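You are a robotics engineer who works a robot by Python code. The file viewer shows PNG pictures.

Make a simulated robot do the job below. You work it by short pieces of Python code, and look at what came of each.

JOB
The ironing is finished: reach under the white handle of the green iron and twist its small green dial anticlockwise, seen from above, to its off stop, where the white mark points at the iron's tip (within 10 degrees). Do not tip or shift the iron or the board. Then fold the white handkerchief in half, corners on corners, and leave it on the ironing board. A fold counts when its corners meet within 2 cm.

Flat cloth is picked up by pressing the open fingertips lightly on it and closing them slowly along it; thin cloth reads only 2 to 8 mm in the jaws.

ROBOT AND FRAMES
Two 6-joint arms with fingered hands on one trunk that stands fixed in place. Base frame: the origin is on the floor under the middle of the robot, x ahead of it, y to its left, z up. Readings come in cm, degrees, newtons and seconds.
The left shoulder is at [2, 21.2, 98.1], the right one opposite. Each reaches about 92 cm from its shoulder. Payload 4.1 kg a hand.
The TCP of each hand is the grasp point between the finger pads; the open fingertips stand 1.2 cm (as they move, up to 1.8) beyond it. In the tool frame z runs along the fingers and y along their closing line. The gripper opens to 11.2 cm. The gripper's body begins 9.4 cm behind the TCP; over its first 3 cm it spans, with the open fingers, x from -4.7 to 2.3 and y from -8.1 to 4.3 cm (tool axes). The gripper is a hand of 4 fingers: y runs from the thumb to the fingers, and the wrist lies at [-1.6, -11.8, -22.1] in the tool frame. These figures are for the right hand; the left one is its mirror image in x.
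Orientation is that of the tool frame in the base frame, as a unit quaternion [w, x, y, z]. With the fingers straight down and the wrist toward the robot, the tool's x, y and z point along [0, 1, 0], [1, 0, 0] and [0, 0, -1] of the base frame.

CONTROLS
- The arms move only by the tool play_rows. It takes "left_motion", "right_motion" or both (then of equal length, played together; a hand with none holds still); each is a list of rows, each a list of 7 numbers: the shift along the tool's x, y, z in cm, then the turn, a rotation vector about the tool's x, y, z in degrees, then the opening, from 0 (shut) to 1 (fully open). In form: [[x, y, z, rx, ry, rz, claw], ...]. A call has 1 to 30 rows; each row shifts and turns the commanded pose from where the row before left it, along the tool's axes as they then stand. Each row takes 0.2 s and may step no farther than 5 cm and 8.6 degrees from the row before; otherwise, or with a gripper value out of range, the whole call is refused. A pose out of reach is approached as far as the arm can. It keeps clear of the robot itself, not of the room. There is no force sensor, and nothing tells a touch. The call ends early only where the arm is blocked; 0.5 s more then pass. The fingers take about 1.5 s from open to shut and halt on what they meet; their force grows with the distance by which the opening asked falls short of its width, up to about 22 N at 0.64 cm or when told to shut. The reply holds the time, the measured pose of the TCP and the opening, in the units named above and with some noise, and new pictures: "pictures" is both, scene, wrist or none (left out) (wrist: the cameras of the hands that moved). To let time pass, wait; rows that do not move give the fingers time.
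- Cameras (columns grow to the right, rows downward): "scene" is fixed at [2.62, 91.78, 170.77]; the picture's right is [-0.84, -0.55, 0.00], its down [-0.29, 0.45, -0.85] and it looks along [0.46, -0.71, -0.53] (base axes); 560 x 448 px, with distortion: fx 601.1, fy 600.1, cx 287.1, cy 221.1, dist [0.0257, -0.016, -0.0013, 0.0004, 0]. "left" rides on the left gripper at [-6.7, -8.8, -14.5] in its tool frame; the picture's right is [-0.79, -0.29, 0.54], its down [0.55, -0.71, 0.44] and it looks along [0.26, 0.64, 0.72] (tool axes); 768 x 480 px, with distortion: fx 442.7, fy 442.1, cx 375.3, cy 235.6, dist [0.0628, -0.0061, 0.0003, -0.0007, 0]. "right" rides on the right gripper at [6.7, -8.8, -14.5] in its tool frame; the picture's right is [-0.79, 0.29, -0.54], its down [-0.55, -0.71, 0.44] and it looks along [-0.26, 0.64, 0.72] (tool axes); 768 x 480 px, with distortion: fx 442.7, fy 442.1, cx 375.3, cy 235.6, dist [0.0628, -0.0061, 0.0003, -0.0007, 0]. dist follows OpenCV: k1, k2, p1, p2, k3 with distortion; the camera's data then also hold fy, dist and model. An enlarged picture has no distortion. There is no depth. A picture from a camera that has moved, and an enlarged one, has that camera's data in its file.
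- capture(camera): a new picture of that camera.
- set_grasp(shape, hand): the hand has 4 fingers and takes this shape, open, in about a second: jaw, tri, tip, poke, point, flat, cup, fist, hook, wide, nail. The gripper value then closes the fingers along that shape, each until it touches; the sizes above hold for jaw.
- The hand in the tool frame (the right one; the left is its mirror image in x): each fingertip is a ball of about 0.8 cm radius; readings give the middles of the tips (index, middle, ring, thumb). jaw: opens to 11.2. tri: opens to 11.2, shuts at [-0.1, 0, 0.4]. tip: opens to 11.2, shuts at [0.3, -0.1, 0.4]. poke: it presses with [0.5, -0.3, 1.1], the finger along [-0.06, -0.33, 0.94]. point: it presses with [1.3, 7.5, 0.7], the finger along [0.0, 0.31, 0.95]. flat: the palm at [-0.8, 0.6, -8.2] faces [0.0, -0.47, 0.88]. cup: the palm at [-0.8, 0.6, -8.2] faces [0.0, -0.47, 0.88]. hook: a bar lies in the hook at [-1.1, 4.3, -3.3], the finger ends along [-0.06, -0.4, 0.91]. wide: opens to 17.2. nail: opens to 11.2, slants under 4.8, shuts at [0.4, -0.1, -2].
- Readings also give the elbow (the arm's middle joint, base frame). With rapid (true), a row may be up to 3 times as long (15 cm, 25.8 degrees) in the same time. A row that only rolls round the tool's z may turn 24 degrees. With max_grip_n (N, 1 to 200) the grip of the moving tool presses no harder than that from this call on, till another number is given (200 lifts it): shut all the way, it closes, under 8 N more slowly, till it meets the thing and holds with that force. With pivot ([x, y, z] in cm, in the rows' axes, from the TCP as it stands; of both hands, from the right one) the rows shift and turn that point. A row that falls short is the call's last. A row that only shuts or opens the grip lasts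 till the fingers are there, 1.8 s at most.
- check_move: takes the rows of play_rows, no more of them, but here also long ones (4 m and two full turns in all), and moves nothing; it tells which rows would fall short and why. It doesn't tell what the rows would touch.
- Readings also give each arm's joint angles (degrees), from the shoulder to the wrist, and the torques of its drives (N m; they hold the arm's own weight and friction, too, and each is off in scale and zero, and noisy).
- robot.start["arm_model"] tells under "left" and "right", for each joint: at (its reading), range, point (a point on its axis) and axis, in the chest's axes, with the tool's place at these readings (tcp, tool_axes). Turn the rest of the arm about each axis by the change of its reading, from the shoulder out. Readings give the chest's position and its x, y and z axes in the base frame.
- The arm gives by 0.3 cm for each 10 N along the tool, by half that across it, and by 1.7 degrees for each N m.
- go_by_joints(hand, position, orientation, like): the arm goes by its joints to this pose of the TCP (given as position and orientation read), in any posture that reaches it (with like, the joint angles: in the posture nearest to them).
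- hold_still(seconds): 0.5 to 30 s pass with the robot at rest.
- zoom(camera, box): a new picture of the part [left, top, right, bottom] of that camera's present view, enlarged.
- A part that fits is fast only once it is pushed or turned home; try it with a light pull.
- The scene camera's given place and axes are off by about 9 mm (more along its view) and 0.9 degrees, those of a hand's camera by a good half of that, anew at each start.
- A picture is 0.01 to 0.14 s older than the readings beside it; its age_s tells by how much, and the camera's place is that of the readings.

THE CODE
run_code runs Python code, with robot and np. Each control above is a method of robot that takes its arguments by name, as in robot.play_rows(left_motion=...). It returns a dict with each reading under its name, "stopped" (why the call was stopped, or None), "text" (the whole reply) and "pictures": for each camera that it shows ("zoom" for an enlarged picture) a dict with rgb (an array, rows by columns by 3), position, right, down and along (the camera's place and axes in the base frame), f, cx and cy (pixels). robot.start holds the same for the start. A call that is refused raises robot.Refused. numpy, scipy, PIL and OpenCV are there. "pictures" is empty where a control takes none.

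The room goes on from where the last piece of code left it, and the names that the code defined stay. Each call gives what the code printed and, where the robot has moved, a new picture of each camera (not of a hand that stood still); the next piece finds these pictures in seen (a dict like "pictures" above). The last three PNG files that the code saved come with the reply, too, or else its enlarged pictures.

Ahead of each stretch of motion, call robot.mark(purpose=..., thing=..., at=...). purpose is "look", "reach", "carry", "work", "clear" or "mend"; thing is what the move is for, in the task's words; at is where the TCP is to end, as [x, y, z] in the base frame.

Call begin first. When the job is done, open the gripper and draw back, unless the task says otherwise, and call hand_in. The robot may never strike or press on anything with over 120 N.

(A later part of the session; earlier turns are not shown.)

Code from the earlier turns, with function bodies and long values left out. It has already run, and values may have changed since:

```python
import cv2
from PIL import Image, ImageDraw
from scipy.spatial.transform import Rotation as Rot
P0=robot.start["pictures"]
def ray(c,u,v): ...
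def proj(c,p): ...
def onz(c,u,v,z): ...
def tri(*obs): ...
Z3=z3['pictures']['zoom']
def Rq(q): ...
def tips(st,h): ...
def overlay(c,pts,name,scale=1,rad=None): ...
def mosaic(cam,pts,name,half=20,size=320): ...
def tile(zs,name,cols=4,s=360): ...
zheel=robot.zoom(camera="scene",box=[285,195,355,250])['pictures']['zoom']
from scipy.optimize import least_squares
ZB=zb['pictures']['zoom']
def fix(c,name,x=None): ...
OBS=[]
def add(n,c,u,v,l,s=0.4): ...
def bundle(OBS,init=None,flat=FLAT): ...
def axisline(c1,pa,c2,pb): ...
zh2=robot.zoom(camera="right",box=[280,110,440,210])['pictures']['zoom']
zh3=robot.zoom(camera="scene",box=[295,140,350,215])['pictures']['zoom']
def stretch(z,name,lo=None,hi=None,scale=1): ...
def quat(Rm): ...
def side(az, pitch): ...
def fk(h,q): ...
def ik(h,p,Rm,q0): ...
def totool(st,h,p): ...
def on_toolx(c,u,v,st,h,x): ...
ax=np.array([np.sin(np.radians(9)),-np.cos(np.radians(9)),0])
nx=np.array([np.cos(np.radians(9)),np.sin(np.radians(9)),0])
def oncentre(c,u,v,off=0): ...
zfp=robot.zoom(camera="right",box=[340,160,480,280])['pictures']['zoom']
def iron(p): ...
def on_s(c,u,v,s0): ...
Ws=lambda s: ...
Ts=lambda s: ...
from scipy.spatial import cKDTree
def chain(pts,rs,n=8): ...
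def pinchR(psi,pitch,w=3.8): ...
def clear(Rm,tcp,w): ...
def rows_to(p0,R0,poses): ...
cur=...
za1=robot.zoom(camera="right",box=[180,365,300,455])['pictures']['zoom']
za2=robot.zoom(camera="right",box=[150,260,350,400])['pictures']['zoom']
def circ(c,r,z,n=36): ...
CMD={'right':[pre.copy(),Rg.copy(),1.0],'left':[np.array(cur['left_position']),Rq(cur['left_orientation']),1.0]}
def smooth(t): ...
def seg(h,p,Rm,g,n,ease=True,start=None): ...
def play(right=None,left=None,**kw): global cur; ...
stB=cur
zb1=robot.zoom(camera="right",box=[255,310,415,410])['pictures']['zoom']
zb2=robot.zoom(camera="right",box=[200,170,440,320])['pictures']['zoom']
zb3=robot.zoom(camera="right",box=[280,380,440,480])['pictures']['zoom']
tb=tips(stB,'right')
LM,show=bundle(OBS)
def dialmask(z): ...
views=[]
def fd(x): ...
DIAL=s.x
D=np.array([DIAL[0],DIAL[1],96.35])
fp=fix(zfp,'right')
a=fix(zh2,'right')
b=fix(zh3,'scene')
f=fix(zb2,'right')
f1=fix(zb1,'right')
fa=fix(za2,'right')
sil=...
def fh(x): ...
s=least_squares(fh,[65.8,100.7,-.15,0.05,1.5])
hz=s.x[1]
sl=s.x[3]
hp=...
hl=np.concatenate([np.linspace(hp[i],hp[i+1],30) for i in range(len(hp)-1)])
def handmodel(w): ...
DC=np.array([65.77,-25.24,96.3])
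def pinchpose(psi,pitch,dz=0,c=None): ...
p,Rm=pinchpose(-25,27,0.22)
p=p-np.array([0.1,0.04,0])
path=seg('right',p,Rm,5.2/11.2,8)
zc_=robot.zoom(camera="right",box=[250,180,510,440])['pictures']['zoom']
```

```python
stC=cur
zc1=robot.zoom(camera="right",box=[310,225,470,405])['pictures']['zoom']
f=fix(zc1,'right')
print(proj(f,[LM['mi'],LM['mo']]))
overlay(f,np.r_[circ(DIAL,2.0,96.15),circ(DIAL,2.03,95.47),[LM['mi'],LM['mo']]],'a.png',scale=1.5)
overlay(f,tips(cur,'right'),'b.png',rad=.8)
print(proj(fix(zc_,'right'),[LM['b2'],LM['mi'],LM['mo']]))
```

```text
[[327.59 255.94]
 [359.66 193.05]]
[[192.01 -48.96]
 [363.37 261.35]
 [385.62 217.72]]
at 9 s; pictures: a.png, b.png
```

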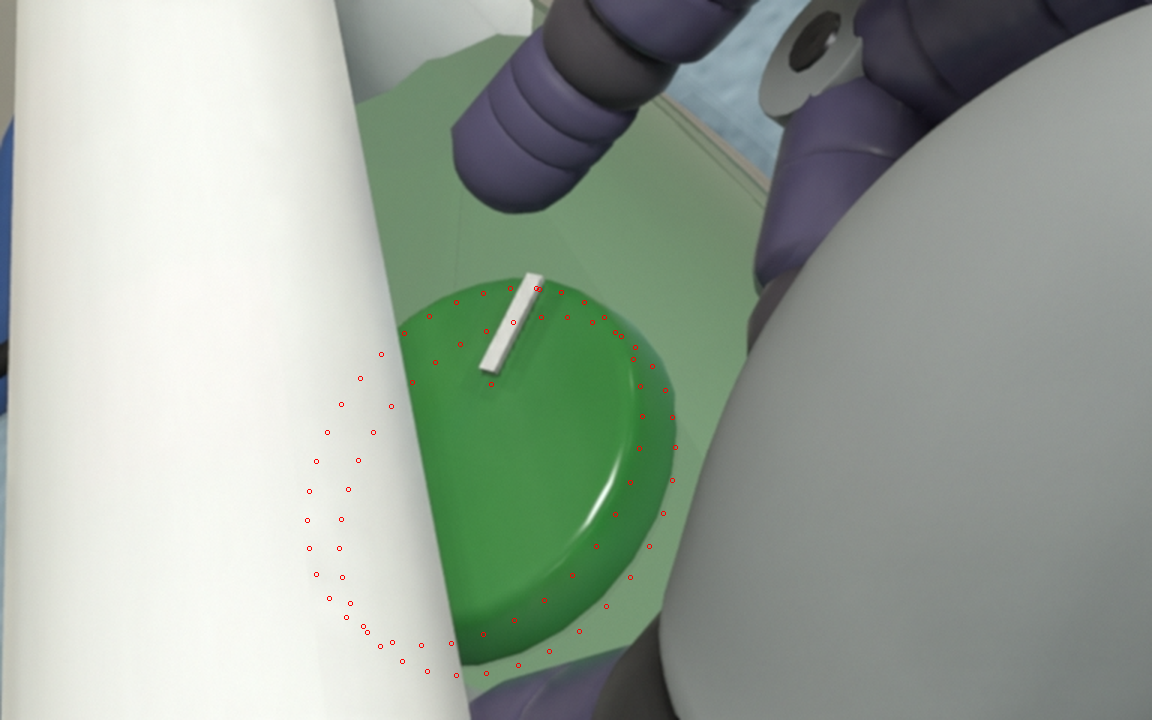

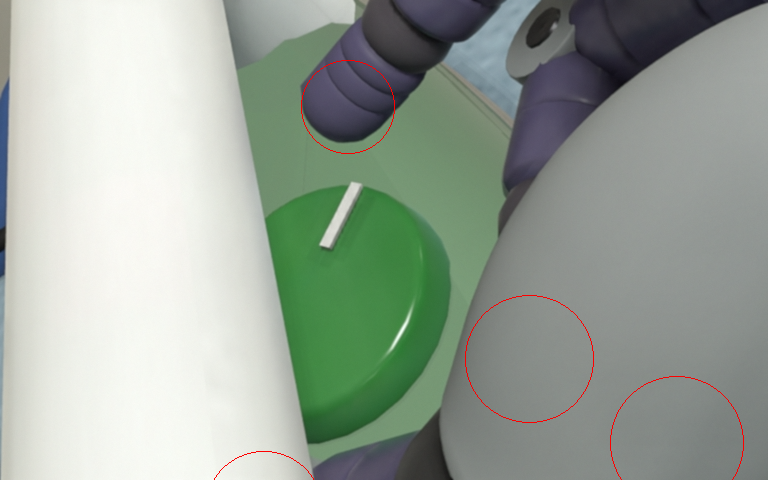

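```python
robot.mark(purpose="work",thing="green dial of the iron",at=[65.3,-25.1,96.1])
p,Rm,g=CMD['right']
p2=p+np.array([0.1,0.14,-0.1])
play(right=[(p2,Rm,4.8/11.2),(p2,Rm,4.8/11.2),(p2,Rm,0.0)],max_grip_n=6)
t=tips(cur,'right');print(t,(t[0]+t[3])/2,np.linalg.norm(t[0]-t[3]))
zc2_=robot.zoom(camera="right",box=[310,225,470,405])['pictures']['zoom']
```

```text
right pos [65.26, -25.22, 96.19] err [ 0.01 -0.18 -0.02] [-0.04 -0.07 -0.05] w 3.53 
 tips [[0.82, 2.32, 0.53], [-1.05, -1.69, -3.82], [-2.68, -2.23, -4.91], [0.1, -2.75, 0.33]] 
 q [-17.8, 47.7, 0.0, 80.3, 90.3, -77.2, 15.6] tq [-7.95, -15.67, -0.16, -4.86, -0.64, 0.04, -0.13]
stopped None t 10.2
[[ 65.19 -27.73  96.4 ]
 [ 62.22 -22.34  97.19]
 [ 60.86 -21.11  96.31]
 [ 66.57 -22.79  96.46]] [ 65.88 -25.26  96.43] 5.124773165711822
at 10 s; pictures: scene, right, 053_zoom.png
```

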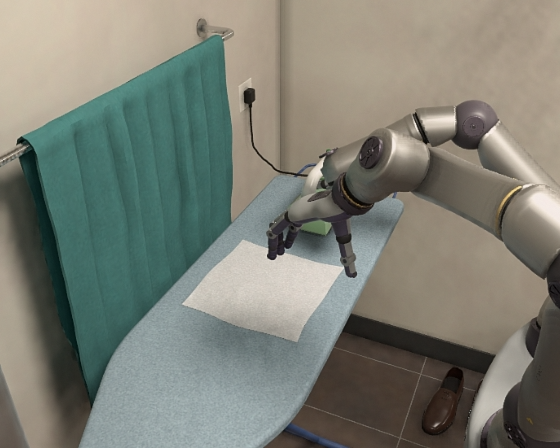

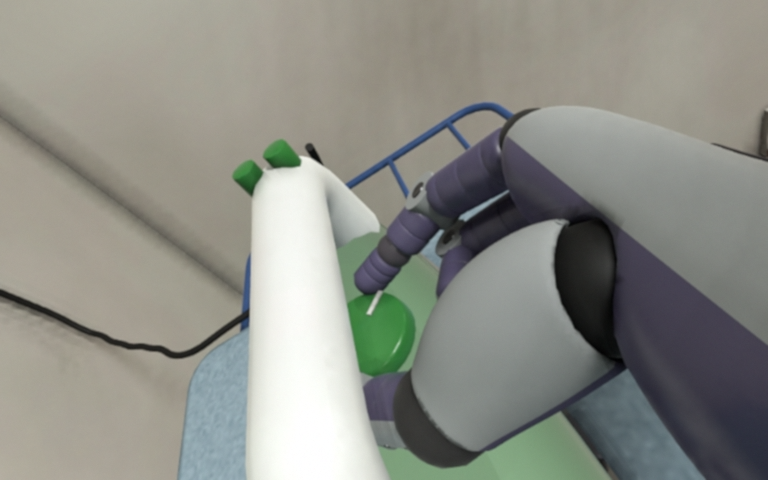

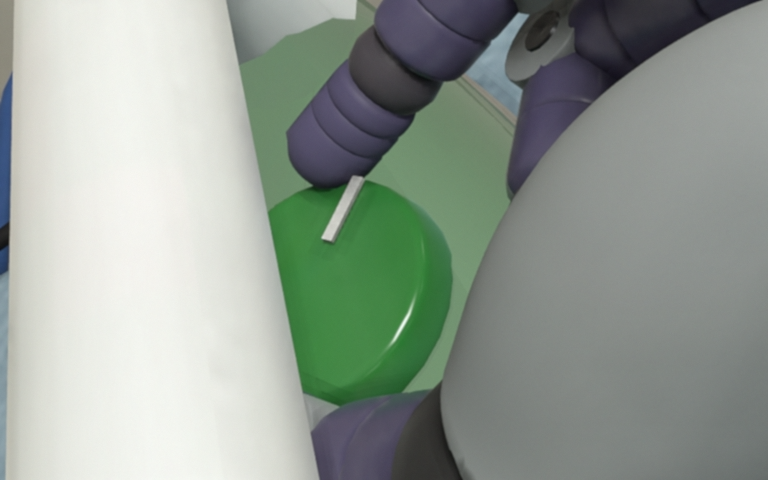

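```python
pG,RG,_=CMD['right']
piv=np.array([65.8,-25.14,96.4]);pl=RG.T@(piv-pG)
def turnpose(a):
    psi=-25+a;pitch=27-7*a/46
    Rm,_=pinchR(psi,pitch,4.0)
    c=piv+np.array([0,-0.08,-0.05])*min(1,a/20)
    return c-Rm@pl,Rm,0.0
play(right=[turnpose(a) for a in (2,5,9,13,17,21,24,26)],max_grip_n=6)
t=tips(cur,'right');print(t,(t[0]+t[3])/2,np.linalg.norm(t[0]-t[3]))
zd=robot.zoom(camera="right",box=[310,225,470,405])['pictures']['zoom']
```

```text
right pos [65.33, -25.47, 96.28] err [ 0.05 -0.1   0.16] [-0.09  0.01  0.02] w 3.33 
 tips [[0.82, 2.32, 0.53], [-1.07, -2.01, -5.5], [-2.74, -2.48, -6.28], [0.01, -2.66, 0.31]] 
 q [-12.8, 37.0, 0.0, 103.0, 64.6, -56.3, 27.9] tq [-7.46, -12.85, -0.34, -4.49, -0.6, 0.0, -0.17]
stopped None t 12.3
[[ 66.35 -27.76  96.53]
 [ 59.71 -24.13  97.71]
 [ 58.28 -23.64  96.55]
 [ 65.37 -22.8   96.5 ]] [ 65.86 -25.28  96.51] 5.050237618172039
at 12 s; pictures: scene, right, 056_zoom.png
```

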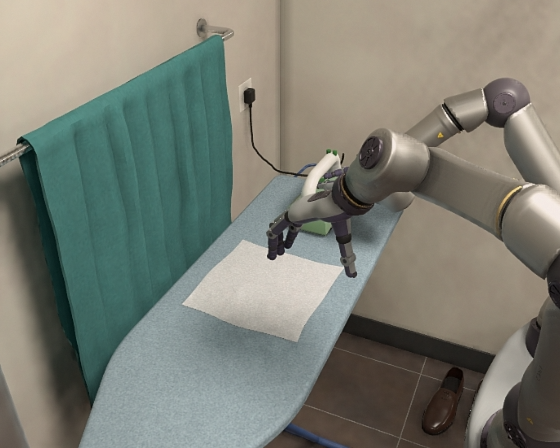

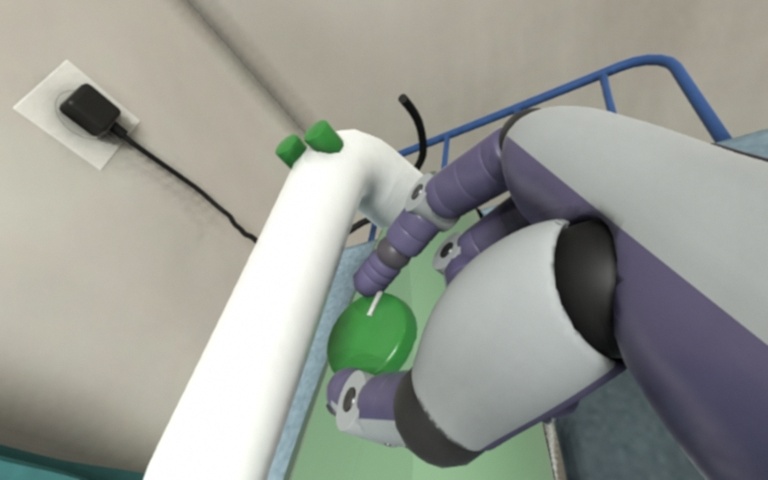

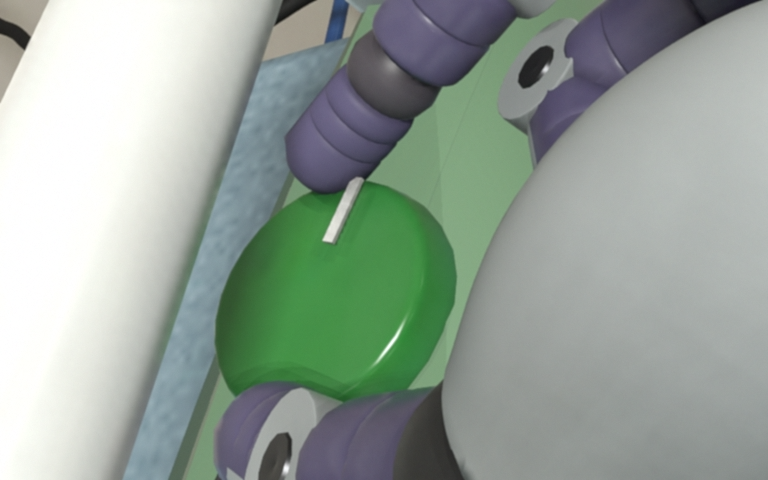

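```python
def markaz(z,pi,po):
    f=fix(z,'right');a=onz(f,*pi,96.35);b=onz(f,*po,96.35);return np.degrees(np.arctan2(*(b-a)[1::-1])),a,b
print(markaz(zd,(329,241),(357,179)))
ps=[]
for i,a in enumerate((28,31,35,39,42,45,47)):
    p,Rm,g=turnpose(a);ps.append((p+np.array([0,0,-0.15])*min(1,(i+1)/2),Rm,g))
play(right=ps,max_grip_n=6)
t=tips(cur,'right');print(t,(t[0]+t[3])/2,np.linalg.norm(t[0]-t[3]))
zd2=robot.zoom(camera="right",box=[310,225,470,405])['pictures']['zoom']
zd3=robot.zoom(camera="right",box=[280,90,560,300])['pictures']['zoom']
```

```text
(np.float64(-97.7083958077636), array([ 65.54, -26.05,  96.35]), array([ 65.39, -27.16,  96.35]))
right pos [65.22, -25.73, 96.1] err [-0.16 -0.19  0.16] [-0.05 -0.4  -0.41] w 3.34 
 tips [[0.76, 2.19, 0.47], [-1.07, -2.01, -5.5], [-2.74, -2.48, -6.28], [0.09, -2.69, 0.29]] 
 q [-4.8, 32.3, 0.0, 113.8, 30.7, -44.0, 46.2] tq [-7.33, -11.55, -0.32, -2.94, -0.88, 0.32, -0.23]
stopped None t 14.1
[[ 66.84 -27.43  96.38]
 [ 59.42 -26.49  97.19]
 [ 57.98 -26.5   95.95]
 [ 64.31 -23.2   96.43]] [ 65.57 -25.32  96.4 ] 4.929066848806169
at 14 s; pictures: scene, right, 059_zoom.png, 060_zoom.png
```

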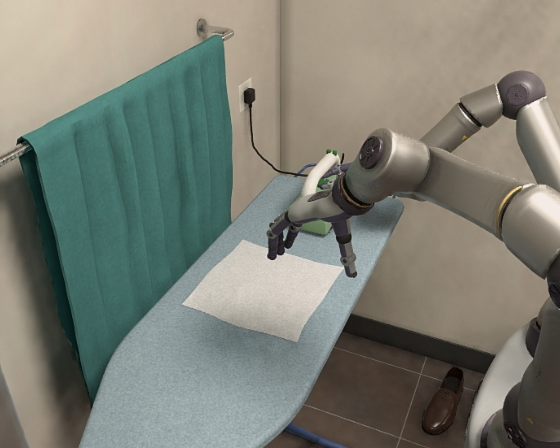

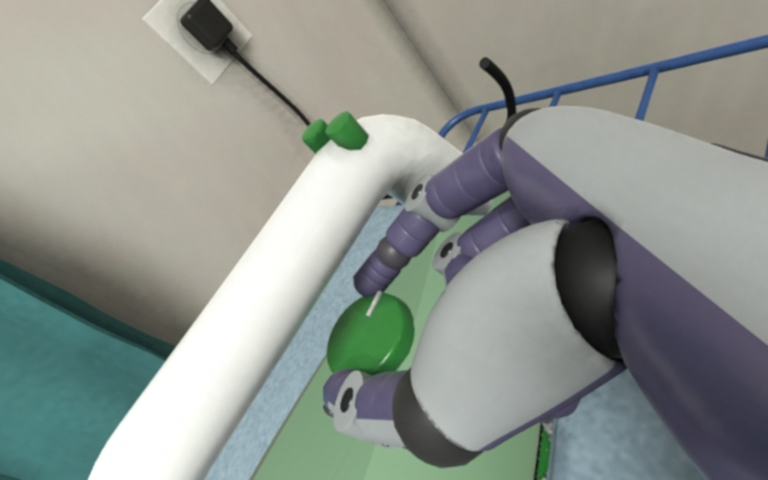

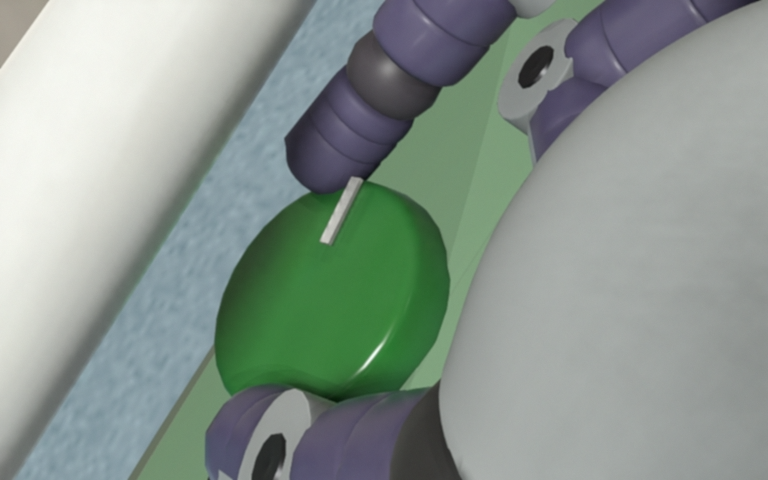

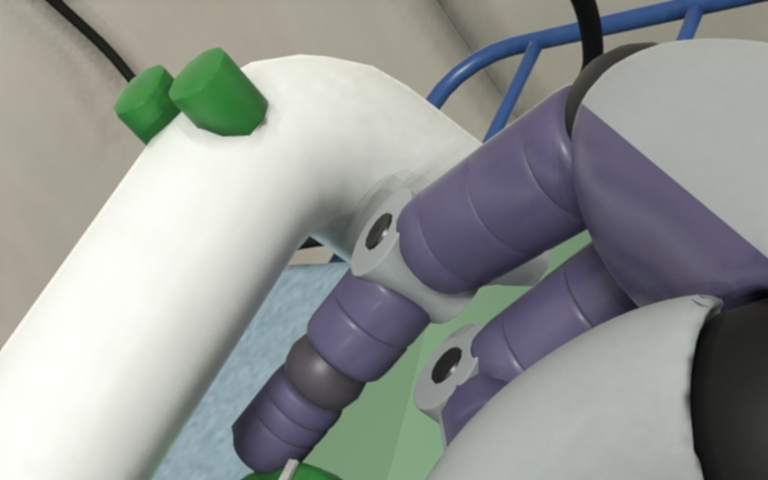

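```python
print(markaz(zd2,(326,242),(356,179)))
f=fix(zd2,'right')
print('near top edge',[iron(onz(f,u,v,95.5)) for u,v in [(450,250),(478,150),(508,40)]])
print('far top edge',[iron(onz(f,u,v,95.5)) for u,v in [(136,478),(214,357)]])
print('buttons pred',proj(fix(zd3,'right'),[LM['b1'],LM['b2']]))
zs2_=robot.zoom(camera="scene",box=[295,140,365,210])['pictures']['zoom']
zs3_=robot.zoom(camera="scene",box=[285,195,355,250])['pictures']['zoom']
def shift(a,b,box):
    l,t,r,bt=box;A=cv2.cvtColor(a['rgb'],cv2.COLOR_RGB2GRAY);B=cv2.cvtColor(b['rgb'],cv2.COLOR_RGB2GRAY)
    m=cv2.matchTemplate(B[max(0,t-25):bt+25,max(0,l-25):r+25],A[t:bt,l:r],cv2.TM_CCOEFF_NORMED);_,mx,_,loc=cv2.minMaxLoc(m)
    return loc[0]-min(25,l),loc[1]-min(25,t),round(mx,2)
print('button shift px',shift(ZB,zs2_,(245,45,330,105)),'heel',shift(zheel,zs3_,(270,280,360,350)), 'px/cm',ZB['f']/150)
```

```text
(np.float64(-79.5588827188275), array([ 65.88, -26.05,  96.35]), array([ 66.08, -27.16,  96.35]))
near top edge [array([ 1.42, -1.7 , 95.5 ]), array([ 3.14, -1.36, 95.5 ]), array([ 5.25, -0.93, 95.5 ])]
far top edge [array([-3.49,  2.52, 95.5 ]), array([-1.28,  2.17, 95.5 ])]
buttons pred [[139.53  95.95]
 [194.46  80.29]]
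button shift px (0, 0, 0.99) heel (0, 0, 0.98) px/cm 25.483999999999998
at 14 s; pictures: 062_zoom.png, 063_zoom.png
```

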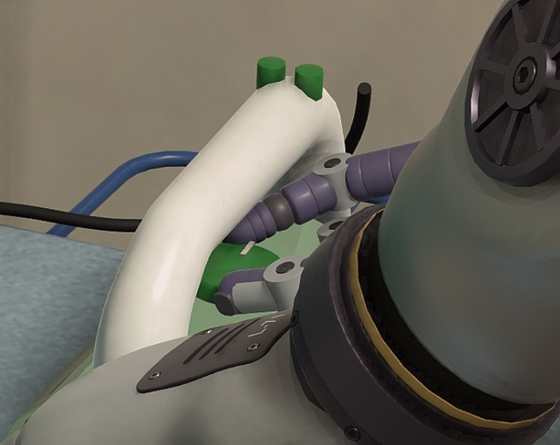

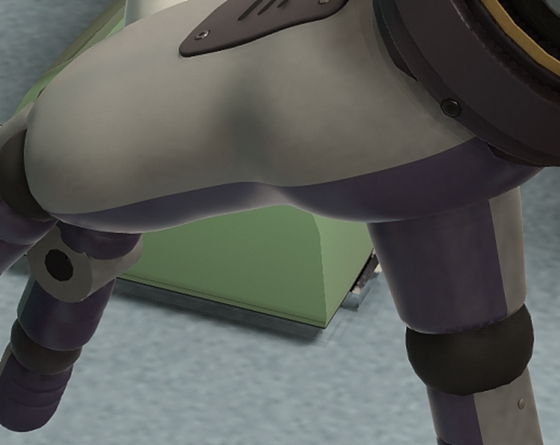

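```python
FL,FR,NL,NR=[LM[k] for k in ('FL','FR','NL','NR')]
U=(FL+FR-NL-NR)*[1,1,0];U/=np.linalg.norm(U);V=np.array([-U[1],U[0],0]);UP=np.array([0,0,1.])
mR=(FR+NR)/2;mL=(FL+NL)/2
print(U,mR,mL,np.linalg.norm(FL-NL),np.linalg.norm(FR-NR),np.linalg.norm(FL-FR),np.linalg.norm(NL-NR))
def downR(tilt=0,yaw=0):
    # fingers down, leaning forward (away from the robot) by tilt
    B=np.stack([V,U,-UP],1)
    return Rot.from_rotvec(UP*np.radians(yaw)).as_matrix()@Rot.from_rotvec(-V*np.radians(tilt)).as_matrix()@B
def follow(h,poses,q,every=1):
    for i,(p,Rm,*_) in enumerate(poses):
        q,c=ik(h,p,Rm,q)
        if i%every==every-1 or i==len(poses)-1: print('  ',np.round(p,1),q.round(0),round(c,3))
    return q
gR=mR+2.2*V;gL=mL-2.2*V;gR[2]=gL[2]=89.4
p0,R0,_=CMD['right']
back=p0+7*(-nx*.96+ax*.15)+UP*2.6
path=seg('right',back,R0,.45,3,False)
path+=seg('right',gR+UP*7,downR(-2),.45,16,False,start=path[-1])
print('to cloth');qR=follow('right',path,cur['right_joint angles'],2)
def foldpath(g,tilt=45):
    a=seg('x',g+UP*15+2*U,downR(0),0,3,False,start=(g,downR(-2),0))
    return a+seg('x',g-12*U+UP*.5,downR(tilt),0,9,False,start=a[-1])
print('fold right');follow('right',foldpath(gR),qR)
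print('fold right other branch');follow('right',foldpath(gR),[-30,30,0,80,-40,45,34])
print('fold left');follow('left',foldpath(gL),cur['left_joint angles'])
```

```text
[0.99 0.14 0.  ] [61.95 -4.61 88.29] [58.53 21.25 88.32] 25.933172196190174 25.788718667724094 26.13874689094635 26.029611687172004
to cloth
   [ 61.1 -26.9  97.7] [ -5.  26.   0. 122.  29. -45.  48.] 0.0
   [ 59.1 -26.1  98.4] [ -5.  22.   0. 125.  29. -42.  42.] 0.0
   [ 59.4 -22.9  98.1] [ -7.  21.   0. 121.  33. -34.  27.] 0.0
   [ 59.8 -19.8  97.9] [ -9.  22.   0. 115.  43. -25.   6.] 0.0
   [ 60.1 -16.6  97.6] [ -9.  23.   0. 106.  68. -16. -31.] 0.0
   [ 60.4 -13.5  97.3] [ -7.  25.   0.  99. 106. -13. -82.] 0.0
   [ 60.8 -10.3  97.1] [  -9.   29.    0.   94.  129.  -17. -116.] 0.0
   [61.1 -7.2 96.8] [ -12.   33.    0.   87.  139.  -25. -135.] 0.0
   [61.5 -4.  96.5] [ -17.   39.    0.   77.  144.  -36. -149.] 0.0
   [61.6 -2.4 96.4] [ -19.   42.    0.   71.  145.  -41. -155.] 0.0
fold right
   [62.3 -2.3 94.4] [ -18.   44.    0.   72.  144.  -38. -153.] 0.0
   [63.  -2.2 99.4] [ -19.   42.    0.   66.  148.  -45. -158.] 0.0
   [ 63.6  -2.1 104.4] [ -21.   42.    0.   56.  151.  -53. -162.] 0.0
   [ 62.1  -2.4 102.8] [ -21.   37.    0.   71.  143.  -41. -153.] 0.0
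   [ 60.5  -2.6 101.2] [ -22.   33.    0.   82.  132.  -32. -141.] 0.0
   [59.  -2.8 99.6] [ -24.   31.    0.   91.  113.  -27. -121.] 0.0
   [57.5 -3.  98. ] [-27.  30.   0.  99.  88. -26. -93.] 0.0
   [55.9 -3.3 96.3] [-31.  30.   0. 110.  64. -33. -65.] 0.0
   [54.4 -3.5 94.7] [-33.  31.   0. 120.  48. -44. -45.] 0.0
   [52.8 -3.7 93.1] [-35.  35.   0. 129.  39. -57. -32.] 0.0
   [51.3 -3.9 91.5] [-36.  40.   0. 136.  33. -71. -23.] 0.0
   [49.8 -4.1 89.9] [-36.  47.   0. 141.  31. -87. -16.] 0.0
fold right other branch
   [62.3 -2.3 94.4] [-27.  41.   0.  93. -59.  31.  60.] 0.0
   [63.  -2.2 99.4] [-29.  40.   0.  85. -48.  38.  49.] 0.0
   [ 63.6  -2.1 104.4] [-31.  41.   0.  74. -41.  46.  41.] 0.0
   [ 62.1  -2.4 102.8] [-30.  35.   0.  92. -58.  34.  59.] 0.0
   [ 60.5  -2.6 101.2] [-27.  31.   0. 106. -85.  27.  85.] 0.0
   [59.  -2.8 99.6] [ -24.   29.    0.  115. -114.   27.  112.] 0.0
   [57.5 -3.  98. ] [ -21.   28.    0.  122. -136.   32.  131.] 0.0
   [55.9 -3.3 96.3] [ -19.   28.    0.  129. -150.   40.  144.] 0.0
   [54.4 -3.5 94.7] [ -17.   30.    0.  135. -159.   51.  152.] 0.0
   [52.8 -3.7 93.1] [ -15.   34.    0.  141. -165.   65.  157.] 0.0
   [51.3 -3.9 91.5] [ -13.   39.    0.  146. -170.   79.  160.] 0.0
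   [49.8 -4.1 89.9] [ -11.   46.    0.  149. -174.   95.  161.] 0.0
fold left
   [59.5 19.2 94.4] [-12.  28.   0. 109. -74.  29.  77.] 0.0
   [60.2 19.3 99.4] [-16.  26.   0. 102. -61.  35.  64.] 0.0
   [ 60.8  19.4 104.4] [-18.  26.   0.  93. -51.  42.  53.] 0.0
   [ 59.3  19.1 102.8] [-17.  21.   0. 107. -70.  34.  72.] 0.0
   [ 57.7  18.9 101.2] [-14.  18.   0. 118. -95.  30.  96.] 0.0
   [56.2 18.7 99.6] [ -10.   17.    0.  127. -119.   31.  118.] 0.0
   [54.7 18.5 98. ] [  -7.   16.    0.  133. -138.   37.  135.] 0.0
   [53.1 18.3 96.3] [  -5.   17.    0.  140. -150.   46.  146.] 0.0
   [51.6 18.  94.7] [  -3.   20.    0.  146. -159.   58.  154.] 0.0
   [50.  17.8 93.1] [  -1.   25.    0.  152. -164.   73.  159.] 0.0
   [48.5 17.6 91.5] [   1.   33.    0.  157. -169.   90.  162.] 0.0
   [47.  17.4 89.9] [   4.   43.    0.  161. -173.  109.  163.] 0.0
at 14 s; pictures: none, as the robot has not moved
```

```python
p0,R0,_=CMD['right']
back=p0+7.5*(-nx*.97+ax*.12)+UP*2.6
robot.mark(purpose="clear",thing="green dial of the iron",at=[float(v) for v in back])
g=4.4/11.2
path=[(p0,R0,g)]+seg('right',back,R0,g,6,True,start=(p0,R0,g))
for pp,RR,_g in path: print(clear(RR,pp,4.4))
play(right=path)
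ze=robot.zoom(camera="right",box=[230,280,420,430])['pictures']['zoom']
zs2_=robot.zoom(camera="scene",box=[295,140,365,210])['pictures']['zoom']
print('button shift px',shift(ZB,zs2_,(245,45,330,105)))
```

```text
[0.1, 2.51, 1.84, 0.26]
[0.65, 2.62, 2.41, 1.12]
[1.45, 2.9, 3.39, 2.37]
[1.89, 3.6, 4.65, 3.82]
[2.59, 4.59, 5.95, 5.27]
[3.48, 5.61, 7.12, 6.52]
[4.19, 6.36, 7.94, 7.39]
right pos [58.27, -27.76, 98.45] err [-0.06 -0.19 -0.09] [-0.1  -0.33 -0.15] w 4.27 
 tips [[0.87, 2.87, 0.47], [-1.12, -1.69, -3.47], [-2.68, -2.15, -4.59], [0.0, -3.04, 0.32]] 
 q [-4.2, 21.7, 0.0, 127.7, 28.3, -46.5, 48.8] tq [-5.34, -12.3, -0.51, -5.08, -1.07, -1.28, 0.01]
stopped None t 16.8
button shift px (0, 0, 0.99)
at 17 s; pictures: scene, right, 065_zoom.png, 066_zoom.png
```

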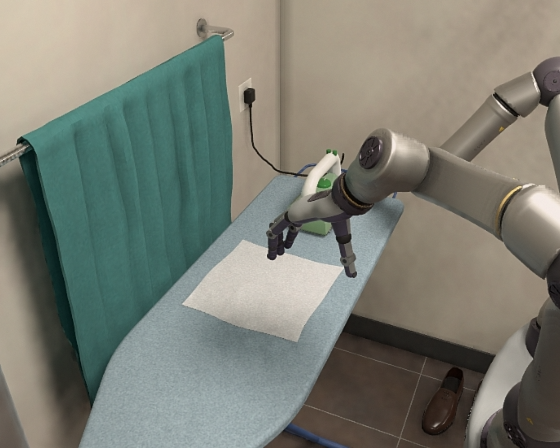

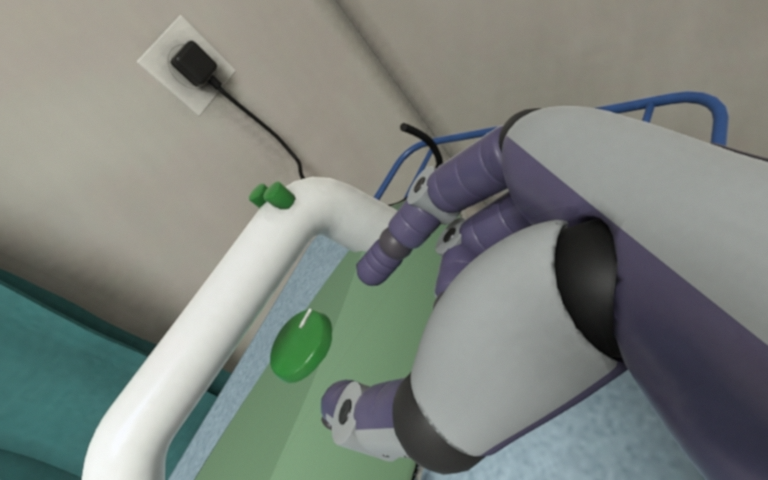

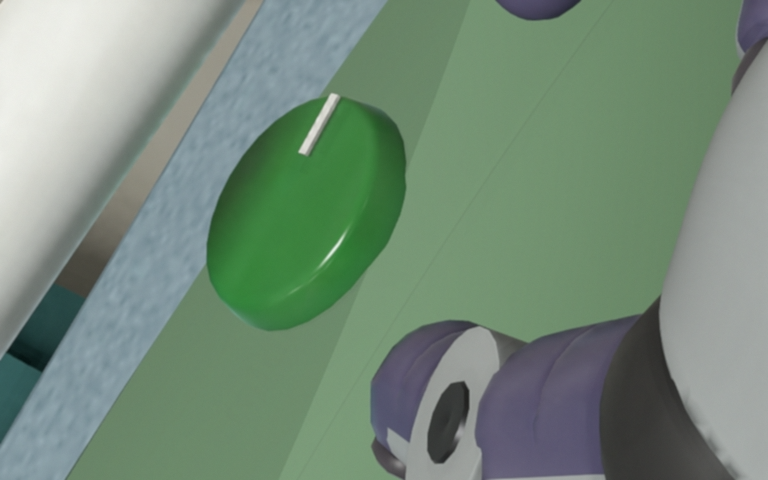

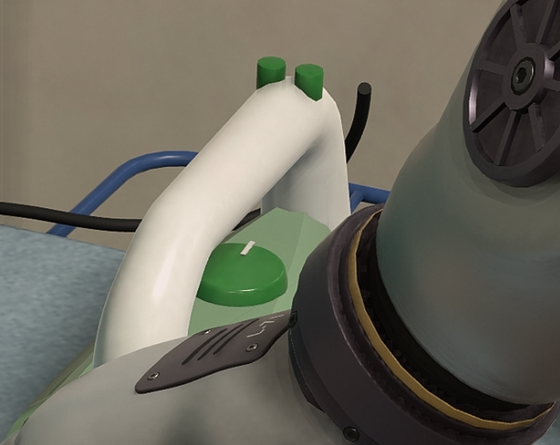

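```python
print(markaz(ze,(304,153),(335,95)))
def bez(h,ctrl,Rm,g,n,rot=lambda t:t,gf=lambda t:t):
    p0,R0,g0=CMD[h];P=np.array([p0]+list(ctrl));rv=Rot.from_matrix(R0.T@Rm).as_rotvec();out=[]
    for i in range(1,n+1):
        t=i/n;t=0.4*smooth(t)+0.6*t;Q=P.copy()
        while len(Q)>1: Q=Q[:-1]*(1-t)+Q[1:]*t
        out.append((Q[0],R0@Rot.from_rotvec(rv*rot(t)).as_matrix(),g0+(g-g0)*gf(t)))
    return out
hR=gR+UP*6.5;hL=gL+UP*6.5
pr=bez('right',[[52,-22,102],[54,-3,103],hR],downR(-2),7/11.2,22)
pl_=bez('left',[[48,21,110],hL+UP*7-U*1.5,hL],downR(-2),5.2/11.2,22)
for pp,RR,_g in pr[::2]: print(pp.round(1),clear(RR,pp,7))
follow('right',pr,cur['right_joint angles'],2)
rr=rows_to(CMD['right'][0],CMD['right'][1],pr);rl=rows_to(CMD['left'][0],CMD['left'][1],pl_)
print(np.linalg.norm(np.array(rr)[:,3:6],axis=1).max(),np.linalg.norm(np.array(rr)[:,:3],axis=1).max())
print(robot.check_move(right_motion=rr,left_motion=rl)['text'])
```

```text
(np.float64(-79.15601880315027), array([ 66.09, -26.13,  96.35]), array([ 66.3 , -27.25,  96.35]))
[ 57.8 -27.   98.8] [3.95, 7.24, 8.24, 7.86]
[ 56.6 -25.5  99.5] [4.33, 8.38, 8.61, 8.74]
[ 55.6 -23.2 100.2] [4.55, 9.34, 8.73, 9.43]
[ 54.9 -20.2 100.8] [4.44, 10.15, 8.44, 9.65]
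[ 54.6 -16.8 101.1] [3.99, 10.88, 7.65, 9.36]
[ 54.7 -13.1 101.2] [4.14, 11.68, 6.79, 8.74]
[ 55.4  -9.7 100.9] [5.32, 12.45, 6.54, 7.95]
[ 56.5  -6.7 100.1] [7.39, 12.95, 6.46, 7.52]
[57.9 -4.5 99.1] [9.32, 12.94, 6.51, 7.66]
[59.5 -3.1 97.8] [10.84, 12.53, 7.0, 7.96]
[61.  -2.5 96.5] [11.88, 11.88, 7.58, 8.03]
   [ 57.2 -26.3  99.2] [ -6.  19.   0. 128.  30. -42.  41.] 0.0
   [ 56.1 -24.4  99.9] [ -7.  16.   0. 128.  33. -36.  31.] 0.0
   [ 55.2 -21.8 100.5] [-10.  14.   0. 125.  41. -30.  15.] 0.0
   [ 54.7 -18.5 101. ] [-12.  13.   0. 120.  56. -23.  -9.] 0.0
   [ 54.6 -14.9 101.2] [-13.  14.   0. 113.  81. -18. -43.] 0.0
   [ 55.  -11.3 101.1] [-14.  17.   0. 107. 105. -18. -77.] 0.0
   [ 55.9  -8.1 100.5] [ -15.   22.    0.  101.  122.  -21. -102.] 0.0
   [57.2 -5.5 99.7] [ -17.   27.    0.   94.  132.  -26. -120.] 0.0
   [58.7 -3.7 98.5] [ -18.   32.    0.   86.  139.  -31. -134.] 0.0
   [60.2 -2.8 97.2] [ -18.   38.    0.   78.  143.  -36. -146.] 0.0
   [61.6 -2.4 95.9] [ -18.   42.    0.   72.  145.  -41. -154.] 0.0
5.499241205486545 1.8268929272511647
every row is in reach
left fingertips at the last pose, as now bent (base frame): [[65.2, 18.7, 95.2], [65.0, 21.0, 95.2], [64.7, 23.3, 95.6], [52.5, 18.1, 95.8]]
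right fingertips at the last pose, as now bent (base frame): [[64.4, -1.2, 95.3], [60.3, -3.8, 99.4], [60.1, -5.4, 100.5], [58.6, -2.9, 95.7]]
at 17 s; pictures: scene
```

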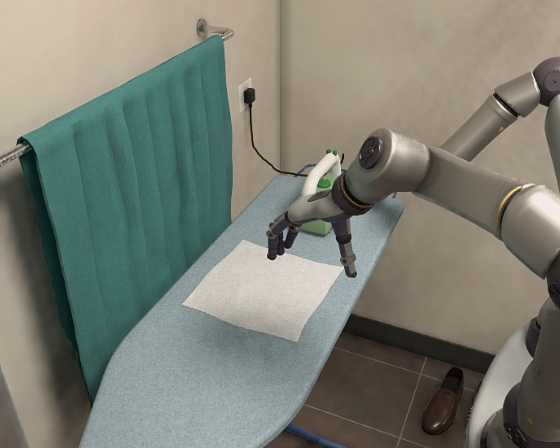

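```python
robot.mark(purpose="reach",thing="white handkerchief",at=[float(v) for v in gR])
pr=bez('right',[[52,-22,102],[54,-3,103],hR],downR(1.8),1.0,20,gf=lambda t:t**3)
pl_=bez('left',[[48,21,110],hL+UP*7-U*1.5,hL],downR(1.8),7/11.2,20)
play(right=pr,left=pl_)
cur=robot.set_grasp(shape="jaw",hand="right")
print(cur['right_fingertips'],cur['right_position'])
```

```text
right pos [61.74, -2.36, 95.89] err [ 0.1   0.07 -0.01] [0.11 0.1  0.02] w 10.75 
 tips [[1.18, 6.25, 0.39], [-1.12, -1.69, -3.47], [-2.68, -2.15, -4.59], [0.07, -6.42, 0.23]] 
 q [-18.7, 40.4, 0.0, 76.0, 140.4, -35.7, -149.3] tq [-7.66, -17.58, -0.4, -6.27, 0.54, 0.81, 0.2]
left pos [58.66, 19.02, 95.78] err [-0.18 -0.05 -0.12] [-0.21  0.08 -0.06] w 7.0 
 tips [[-1.04, 4.18, 0.47], [1.05, 4.24, 0.47], [3.12, 4.29, 0.0], [0.03, -4.4, 0.24]] 
 q [-12.2, 25.0, 0.0, 113.7, -82.1, 28.3, 84.7] tq [-5.88, -13.87, -0.73, -6.38, -1.0, -0.29, 0.13]
stopped None t 21.2
[[1.18, 6.25, 0.39], [-1.1, 5.97, 0.46], [-3.28, 5.35, 0.08], [0.07, -6.42, 0.23]] [61.72, -2.37, 95.88]
at 22 s; pictures: scene, right, left
```

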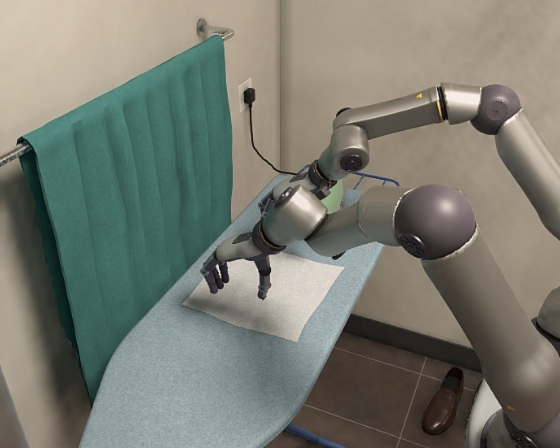

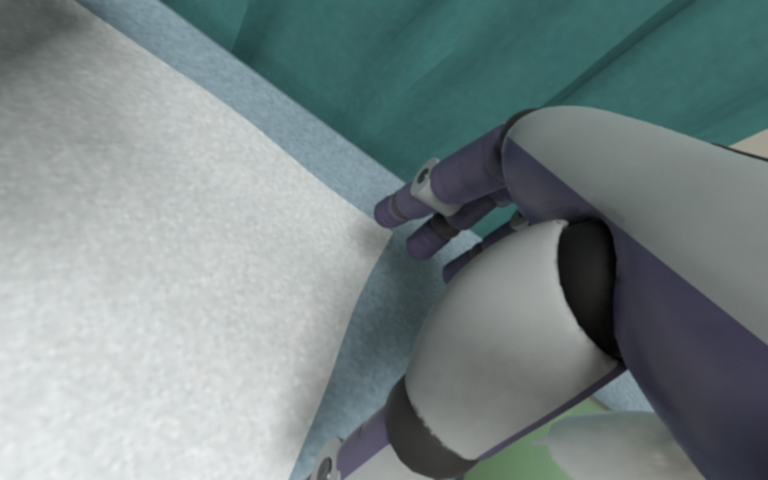

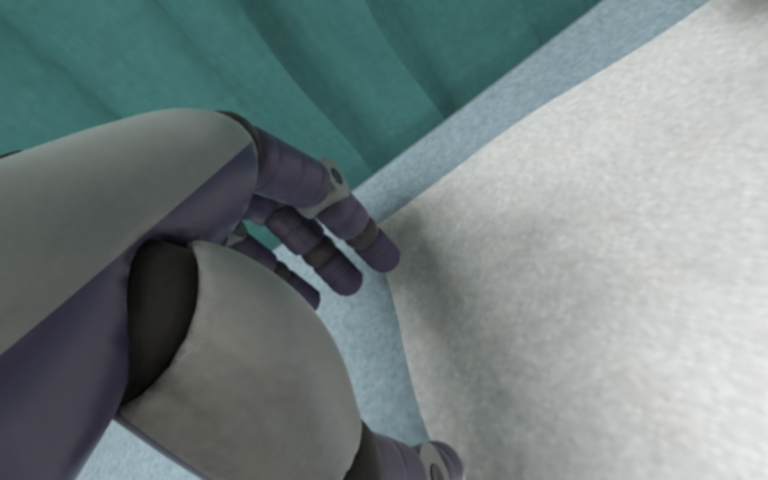

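```python
stD=cur;PD=dict(seen)
zFR=robot.zoom(camera="right",box=[352,203,432,263])['pictures']['zoom']
zNR=robot.zoom(camera="scene",box=[324,248,364,288])['pictures']['zoom']
zl2=robot.zoom(camera="left",box=[300,190,460,310])['pictures']['zoom']
print(proj(fix(zFR,'right'),FR),proj(fix(zNR,'scene'),NR),proj(fix(zl2,'left'),tips(cur,'left')))
```

```text
[[384.2  222.85]] [[283.73 209.8 ]] [[ 410.83  267.38]
 [ 261.13  363.88]
 [  94.96  441.22]
 [ 614.91 1135.3 ]]
at 22 s; pictures: 073_zoom.png, 074_zoom.png, 075_zoom.png
```

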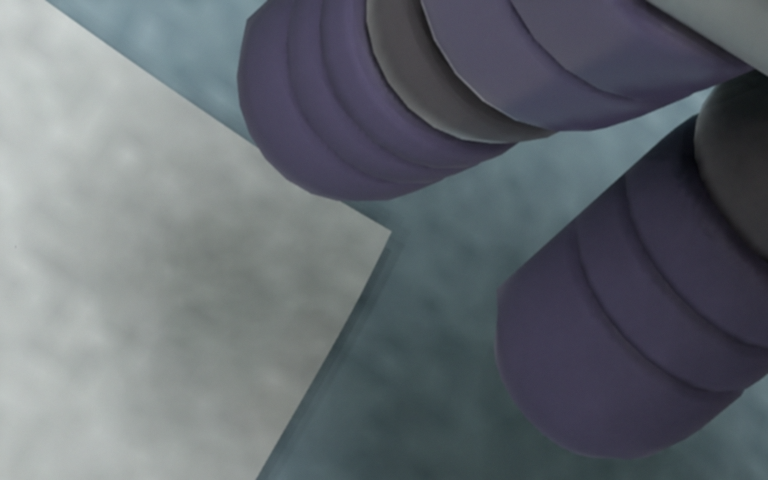

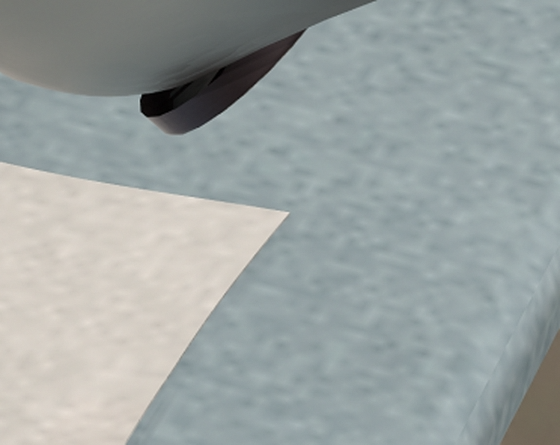

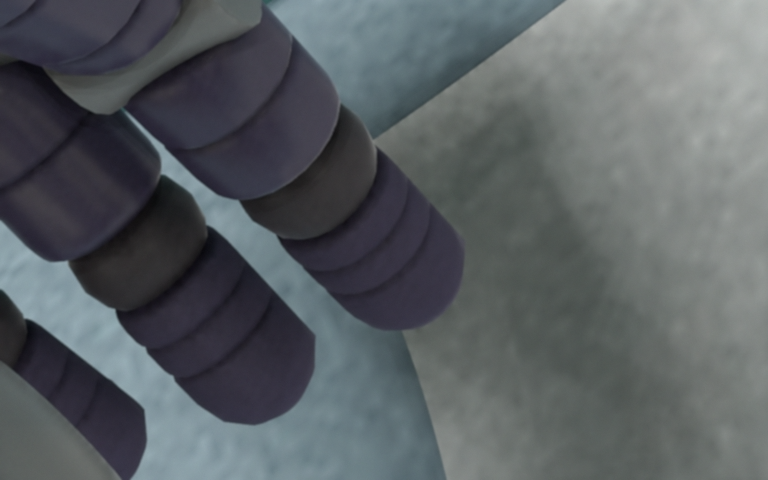

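```python
OBS[:]=[o for o in OBS if not (isinstance(o[4],str) and o[4]=='NR')]
add('right',zFR,391,231,'FR');add('scene',zNR,289,212,'NR')
tl=tips(stD,'left');add('left',zl2,401,266,tl[0],1.5);add('left',zl2,252,361,tl[1],1.5)
LM,show=bundle(OBS)
FL,FR,NL,NR=[LM[k] for k in ('FL','FR','NL','NR')]
C0=(FL+FR+NL+NR)/4
def topview(c,z,ur=(-18,18),vr=(-18,18),res=20):
    # rows: +U up ; columns: +V left
    us=np.arange(ur[1],ur[0],-1/res);vs=np.arange(vr[1],vr[0],-1/res)
    UU,VV=np.meshgrid(us,vs,indexing='ij')
    P=C0*[1,1,0]+UU[...,None]*U+VV[...,None]*V+UP*z
    q=(P-c['position'])@np.stack([c['right'],c['down'],c['along']],1)
    x=q[...,0]/q[...,2];y=q[...,1]/q[...,2];r2=x*x+y*y
    k=np.array(c.get('dist',np.zeros(5)));s=1+k[0]*r2+k[1]*r2*r2
    xd=x*s+2*k[2]*x*y+k[3]*(r2+2*x*x);yd=y*s+k[2]*(r2+2*y*y)+2*k[3]*x*y
    mx=(xd*c['f']+c['cx']).astype('float32');my=(yd*c.get('fy',c['f'])+c['cy']).astype('float32')
    mx[(q[...,2]<1)|(r2>2)]=-10
    return cv2.remap(c['rgb'],mx,my,cv2.INTER_LINEAR)
ims=[topview(fix(P0['left'],'left'),88.3,res=14),topview(fix(PD['left'],'left'),88.3,res=14),topview(fix(PD['right'],'right'),88.3,res=14),topview(fix(P0['scene'],'scene'),88.3,res=14)]
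Image.fromarray(np.vstack([np.hstack(ims[:2]),np.hstack(ims[2:])])).save('a.png')
def hp_(im):
    g=cv2.cvtColor(im,cv2.COLOR_RGB2GRAY).astype('float32');return cv2.GaussianBlur(g,(0,0),1.5)-cv2.GaussianBlur(g,(0,0),7)
def match(c1,c2,u,v,z,h=2.5):
    A=hp_(topview(c1,z,(u-h,u+h),(v-h,v+h)));B=hp_(topview(c2,z,(u-h-1,u+h+1),(v-h-1,v+h+1)))
    m=cv2.matchTemplate(B,A,cv2.TM_CCOEFF_NORMED);_,mx,_,loc=cv2.minMaxLoc(m)
    du=-(loc[1]-20)/20;dv=-(loc[0]-20)/20
    p1=C0*[1,1,0]+u*U+v*V+UP*z;p2=p1+du*U+dv*V
    p,e=tri((c1,*proj(c1,p1)[0]),(c2,*proj(c2,p2)[0]));return round(mx,2),du,dv,round(p[2],2),e
l0=fix(P0['left'],'left');l1=fix(PD['left'],'left');r1=fix(PD['right'],'right');r0=fix(P0['right'],'right')
for u,v in [(7,8),(3,8),(7,2),(2,2),(8,-4)]: print('L0-L1',u,v,match(l0,l1,u,v,88.3))
for u,v in [(7,-8),(2,-8),(7,-2),(2,-2)]: print('L0-R1',u,v,match(l0,r1,u,v,88.3))
for u,v in [(7,0),(3,0),(8,3),(8,-3)]: print('L1-R1',u,v,match(l1,r1,u,v,88.3))
```

```text
cost 24.6141391725692 {'scene': array([ 0.18, -0.14,  0.63, -0.89,  0.7 , -0.04]), 'left': array([-0.51, -0.58,  1.01,  0.27, -0.3 , -0.11]), 'right': array([ 0.13, -0.11, -0.2 ,  0.05, -0.16, -0.03])} z 88.33618767762879 0.16349833179604115
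FL [71.31 23.05 88.4 ] [0.17 0.08 0.17]
FR [74.65 -2.88 88.3 ] [0.13 0.07 0.14]
NL [45.65 19.33 88.3 ] [0.09 0.07 0.17]
NR [49.05 -6.43 88.34] [0.16 0.28 0.22]
b1 [ 67.35 -30.54 102.49] [0.19 0.21 0.18]
b2 [ 65.73 -30.75 102.54] [0.17 0.2  0.17]
heel [ 58.24 -13.75  89.36] [0.12 0.06 0.19]
mi [ 65.34 -25.84  96.35] [0.08 0.07 0.12]
mo [ 64.66 -26.77  96.35] [0.08 0.07 0.12]
s1 [102.25 -39.95 109.07] [0.34 0.23 0.17]
s2 [103.55 -47.83 109.04] [0.38 0.29 0.18]
s3 [102.19 -39.9  101.1 ] [0.34 0.24 0.2 ]
L0-L1 7 8 (0.67, 0.05, -0.05, np.float64(88.06), [0.0, 0.0])
L0-L1 3 8 (0.67, 0.1, -0.05, np.float64(88.0), [0.01, 0.01])
L0-L1 7 2 (0.82, 0.05, 0.0, np.float64(88.12), [0.01, 0.01])
L0-L1 2 2 (0.84, 0.1, 0.0, np.float64(87.99), [0.02, 0.02])
L0-L1 8 -4 (0.89, 0.05, 0.05, np.float64(87.85), [0.02, 0.02])
L0-R1 7 -8 (0.89, -0.05, 0.0, np.float64(88.32), [0.02, 0.02])
L0-R1 2 -8 (0.89, 0.0, -0.05, np.float64(88.18), [0.01, 0.01])
L0-R1 7 -2 (0.9, -0.05, 0.0, np.float64(88.31), [0.02, 0.02])
L0-R1 2 -2 (0.9, -0.05, -0.05, np.float64(88.23), [0.03, 0.03])
L1-R1 7 0 (0.91, -0.1, -0.05, np.float64(88.16), [0.04, 0.04])
L1-R1 3 0 (0.88, -0.15, -0.05, np.float64(88.14), [0.06, 0.06])
L1-R1 8 3 (0.83, -0.1, 0.0, np.float64(88.3), [0.04, 0.04])
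L1-R1 8 -3 (0.95, -0.1, -0.05, np.float64(88.14), [0.04, 0.04])
at 22 s; pictures: a.png
```

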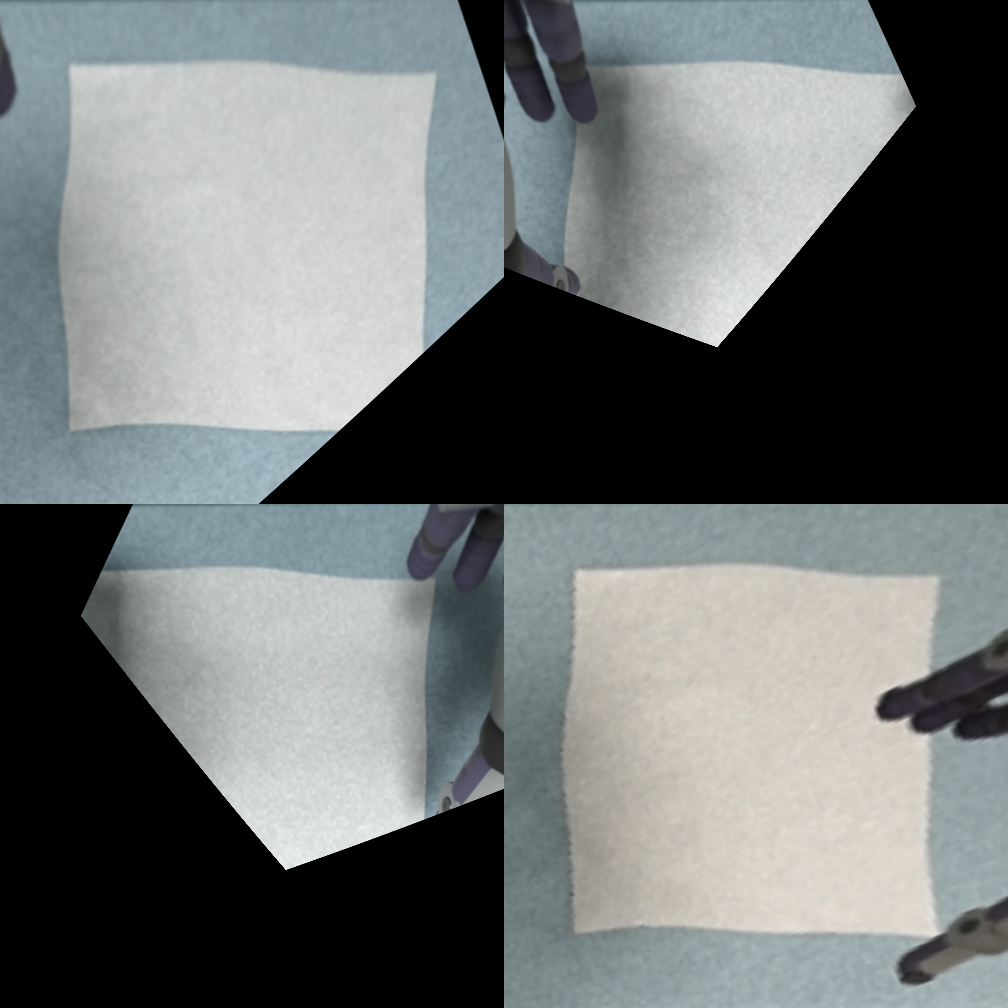

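```python
U=(FL+FR-NL-NR)*[1,1,0];U/=np.linalg.norm(U);V=np.array([-U[1],U[0],0])
def uv(p): p=np.array(p)-C0*[1,1,0];return np.stack([p@U,p@V,p@UP],-1)
def xyz(u,v,z): return C0*[1,1,0]+u*U+v*V+z*UP
print([uv(p) for p in (FL,FR,NL,NR)])
uL=uv((FL+NL)/2)[0];uR=uv((FR+NR)/2)[0]
gL=xyz(uL+0.12,11.3,89.25);gR=xyz(uR+0.05,-10.1,89.2)
robot.mark(purpose="reach",thing="white handkerchief",at=[float(v) for v in gR])
g=5/11.2
def down(h,p):
    a=seg(h,p+UP*1.2,downR(1.8),g,6)
    return a+seg(h,p,downR(1.8),g,3,False,start=a[-1])
play(right=down('right',gR),left=down('left',gL),max_grip_n=200)
print(uv(tips(cur,'right')),uv(tips(cur,'left')),sep='\n')
zz=robot.zoom(camera="scene",box=[170,220,360,360])
```

```text
[array([13.11, 13.07, 88.4 ]), array([ 12.78, -13.07,  88.3 ]), array([-12.82,  12.99,  88.3 ]), array([-13.07, -12.99,  88.34])]
right pos [61.5, -1.81, 89.43] err [ 0.01 -0.06  0.23] [0.2  0.03 0.04] w 4.91 
 tips [[0.83, 3.25, 0.52], [-1.13, 3.32, 0.39], [-3.07, 3.51, 0.06], [0.03, -3.32, 0.31]] 
 q [-17.7, 44.7, 0.0, 80.5, 131.2, -28.7, -139.0] tq [-6.05, -13.7, -0.19, -4.66, 0.27, 0.08, 0.04]
left pos [58.7, 19.47, 89.26] err [-0.14 -0.02  0.01] [-0.3   0.15  0.11] w 5.15 
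 tips [[-0.91, 3.32, 0.38], [1.13, 3.31, 0.39], [3.11, 3.38, -0.07], [0.01, -3.46, 0.29]] 
 q [-5.4, 29.8, 0.0, 118.5, -107.2, 24.9, 106.7] tq [-5.42, -12.34, -0.66, -4.99, -0.42, 0.27, -0.02]
stopped None t 24.4
[[  3.17  -9.33  89.02]
 [  3.24 -11.29  89.14]
 [  3.42 -13.23  89.47]
 [ -3.4  -10.14  89.02]]
[[ 3.45 10.39 88.98]
 [ 3.44 12.43 88.96]
 [ 3.49 14.42 89.41]
 [-3.33 11.3  88.87]]
at 24 s; pictures: scene, right, left, 077_zoom.png
```

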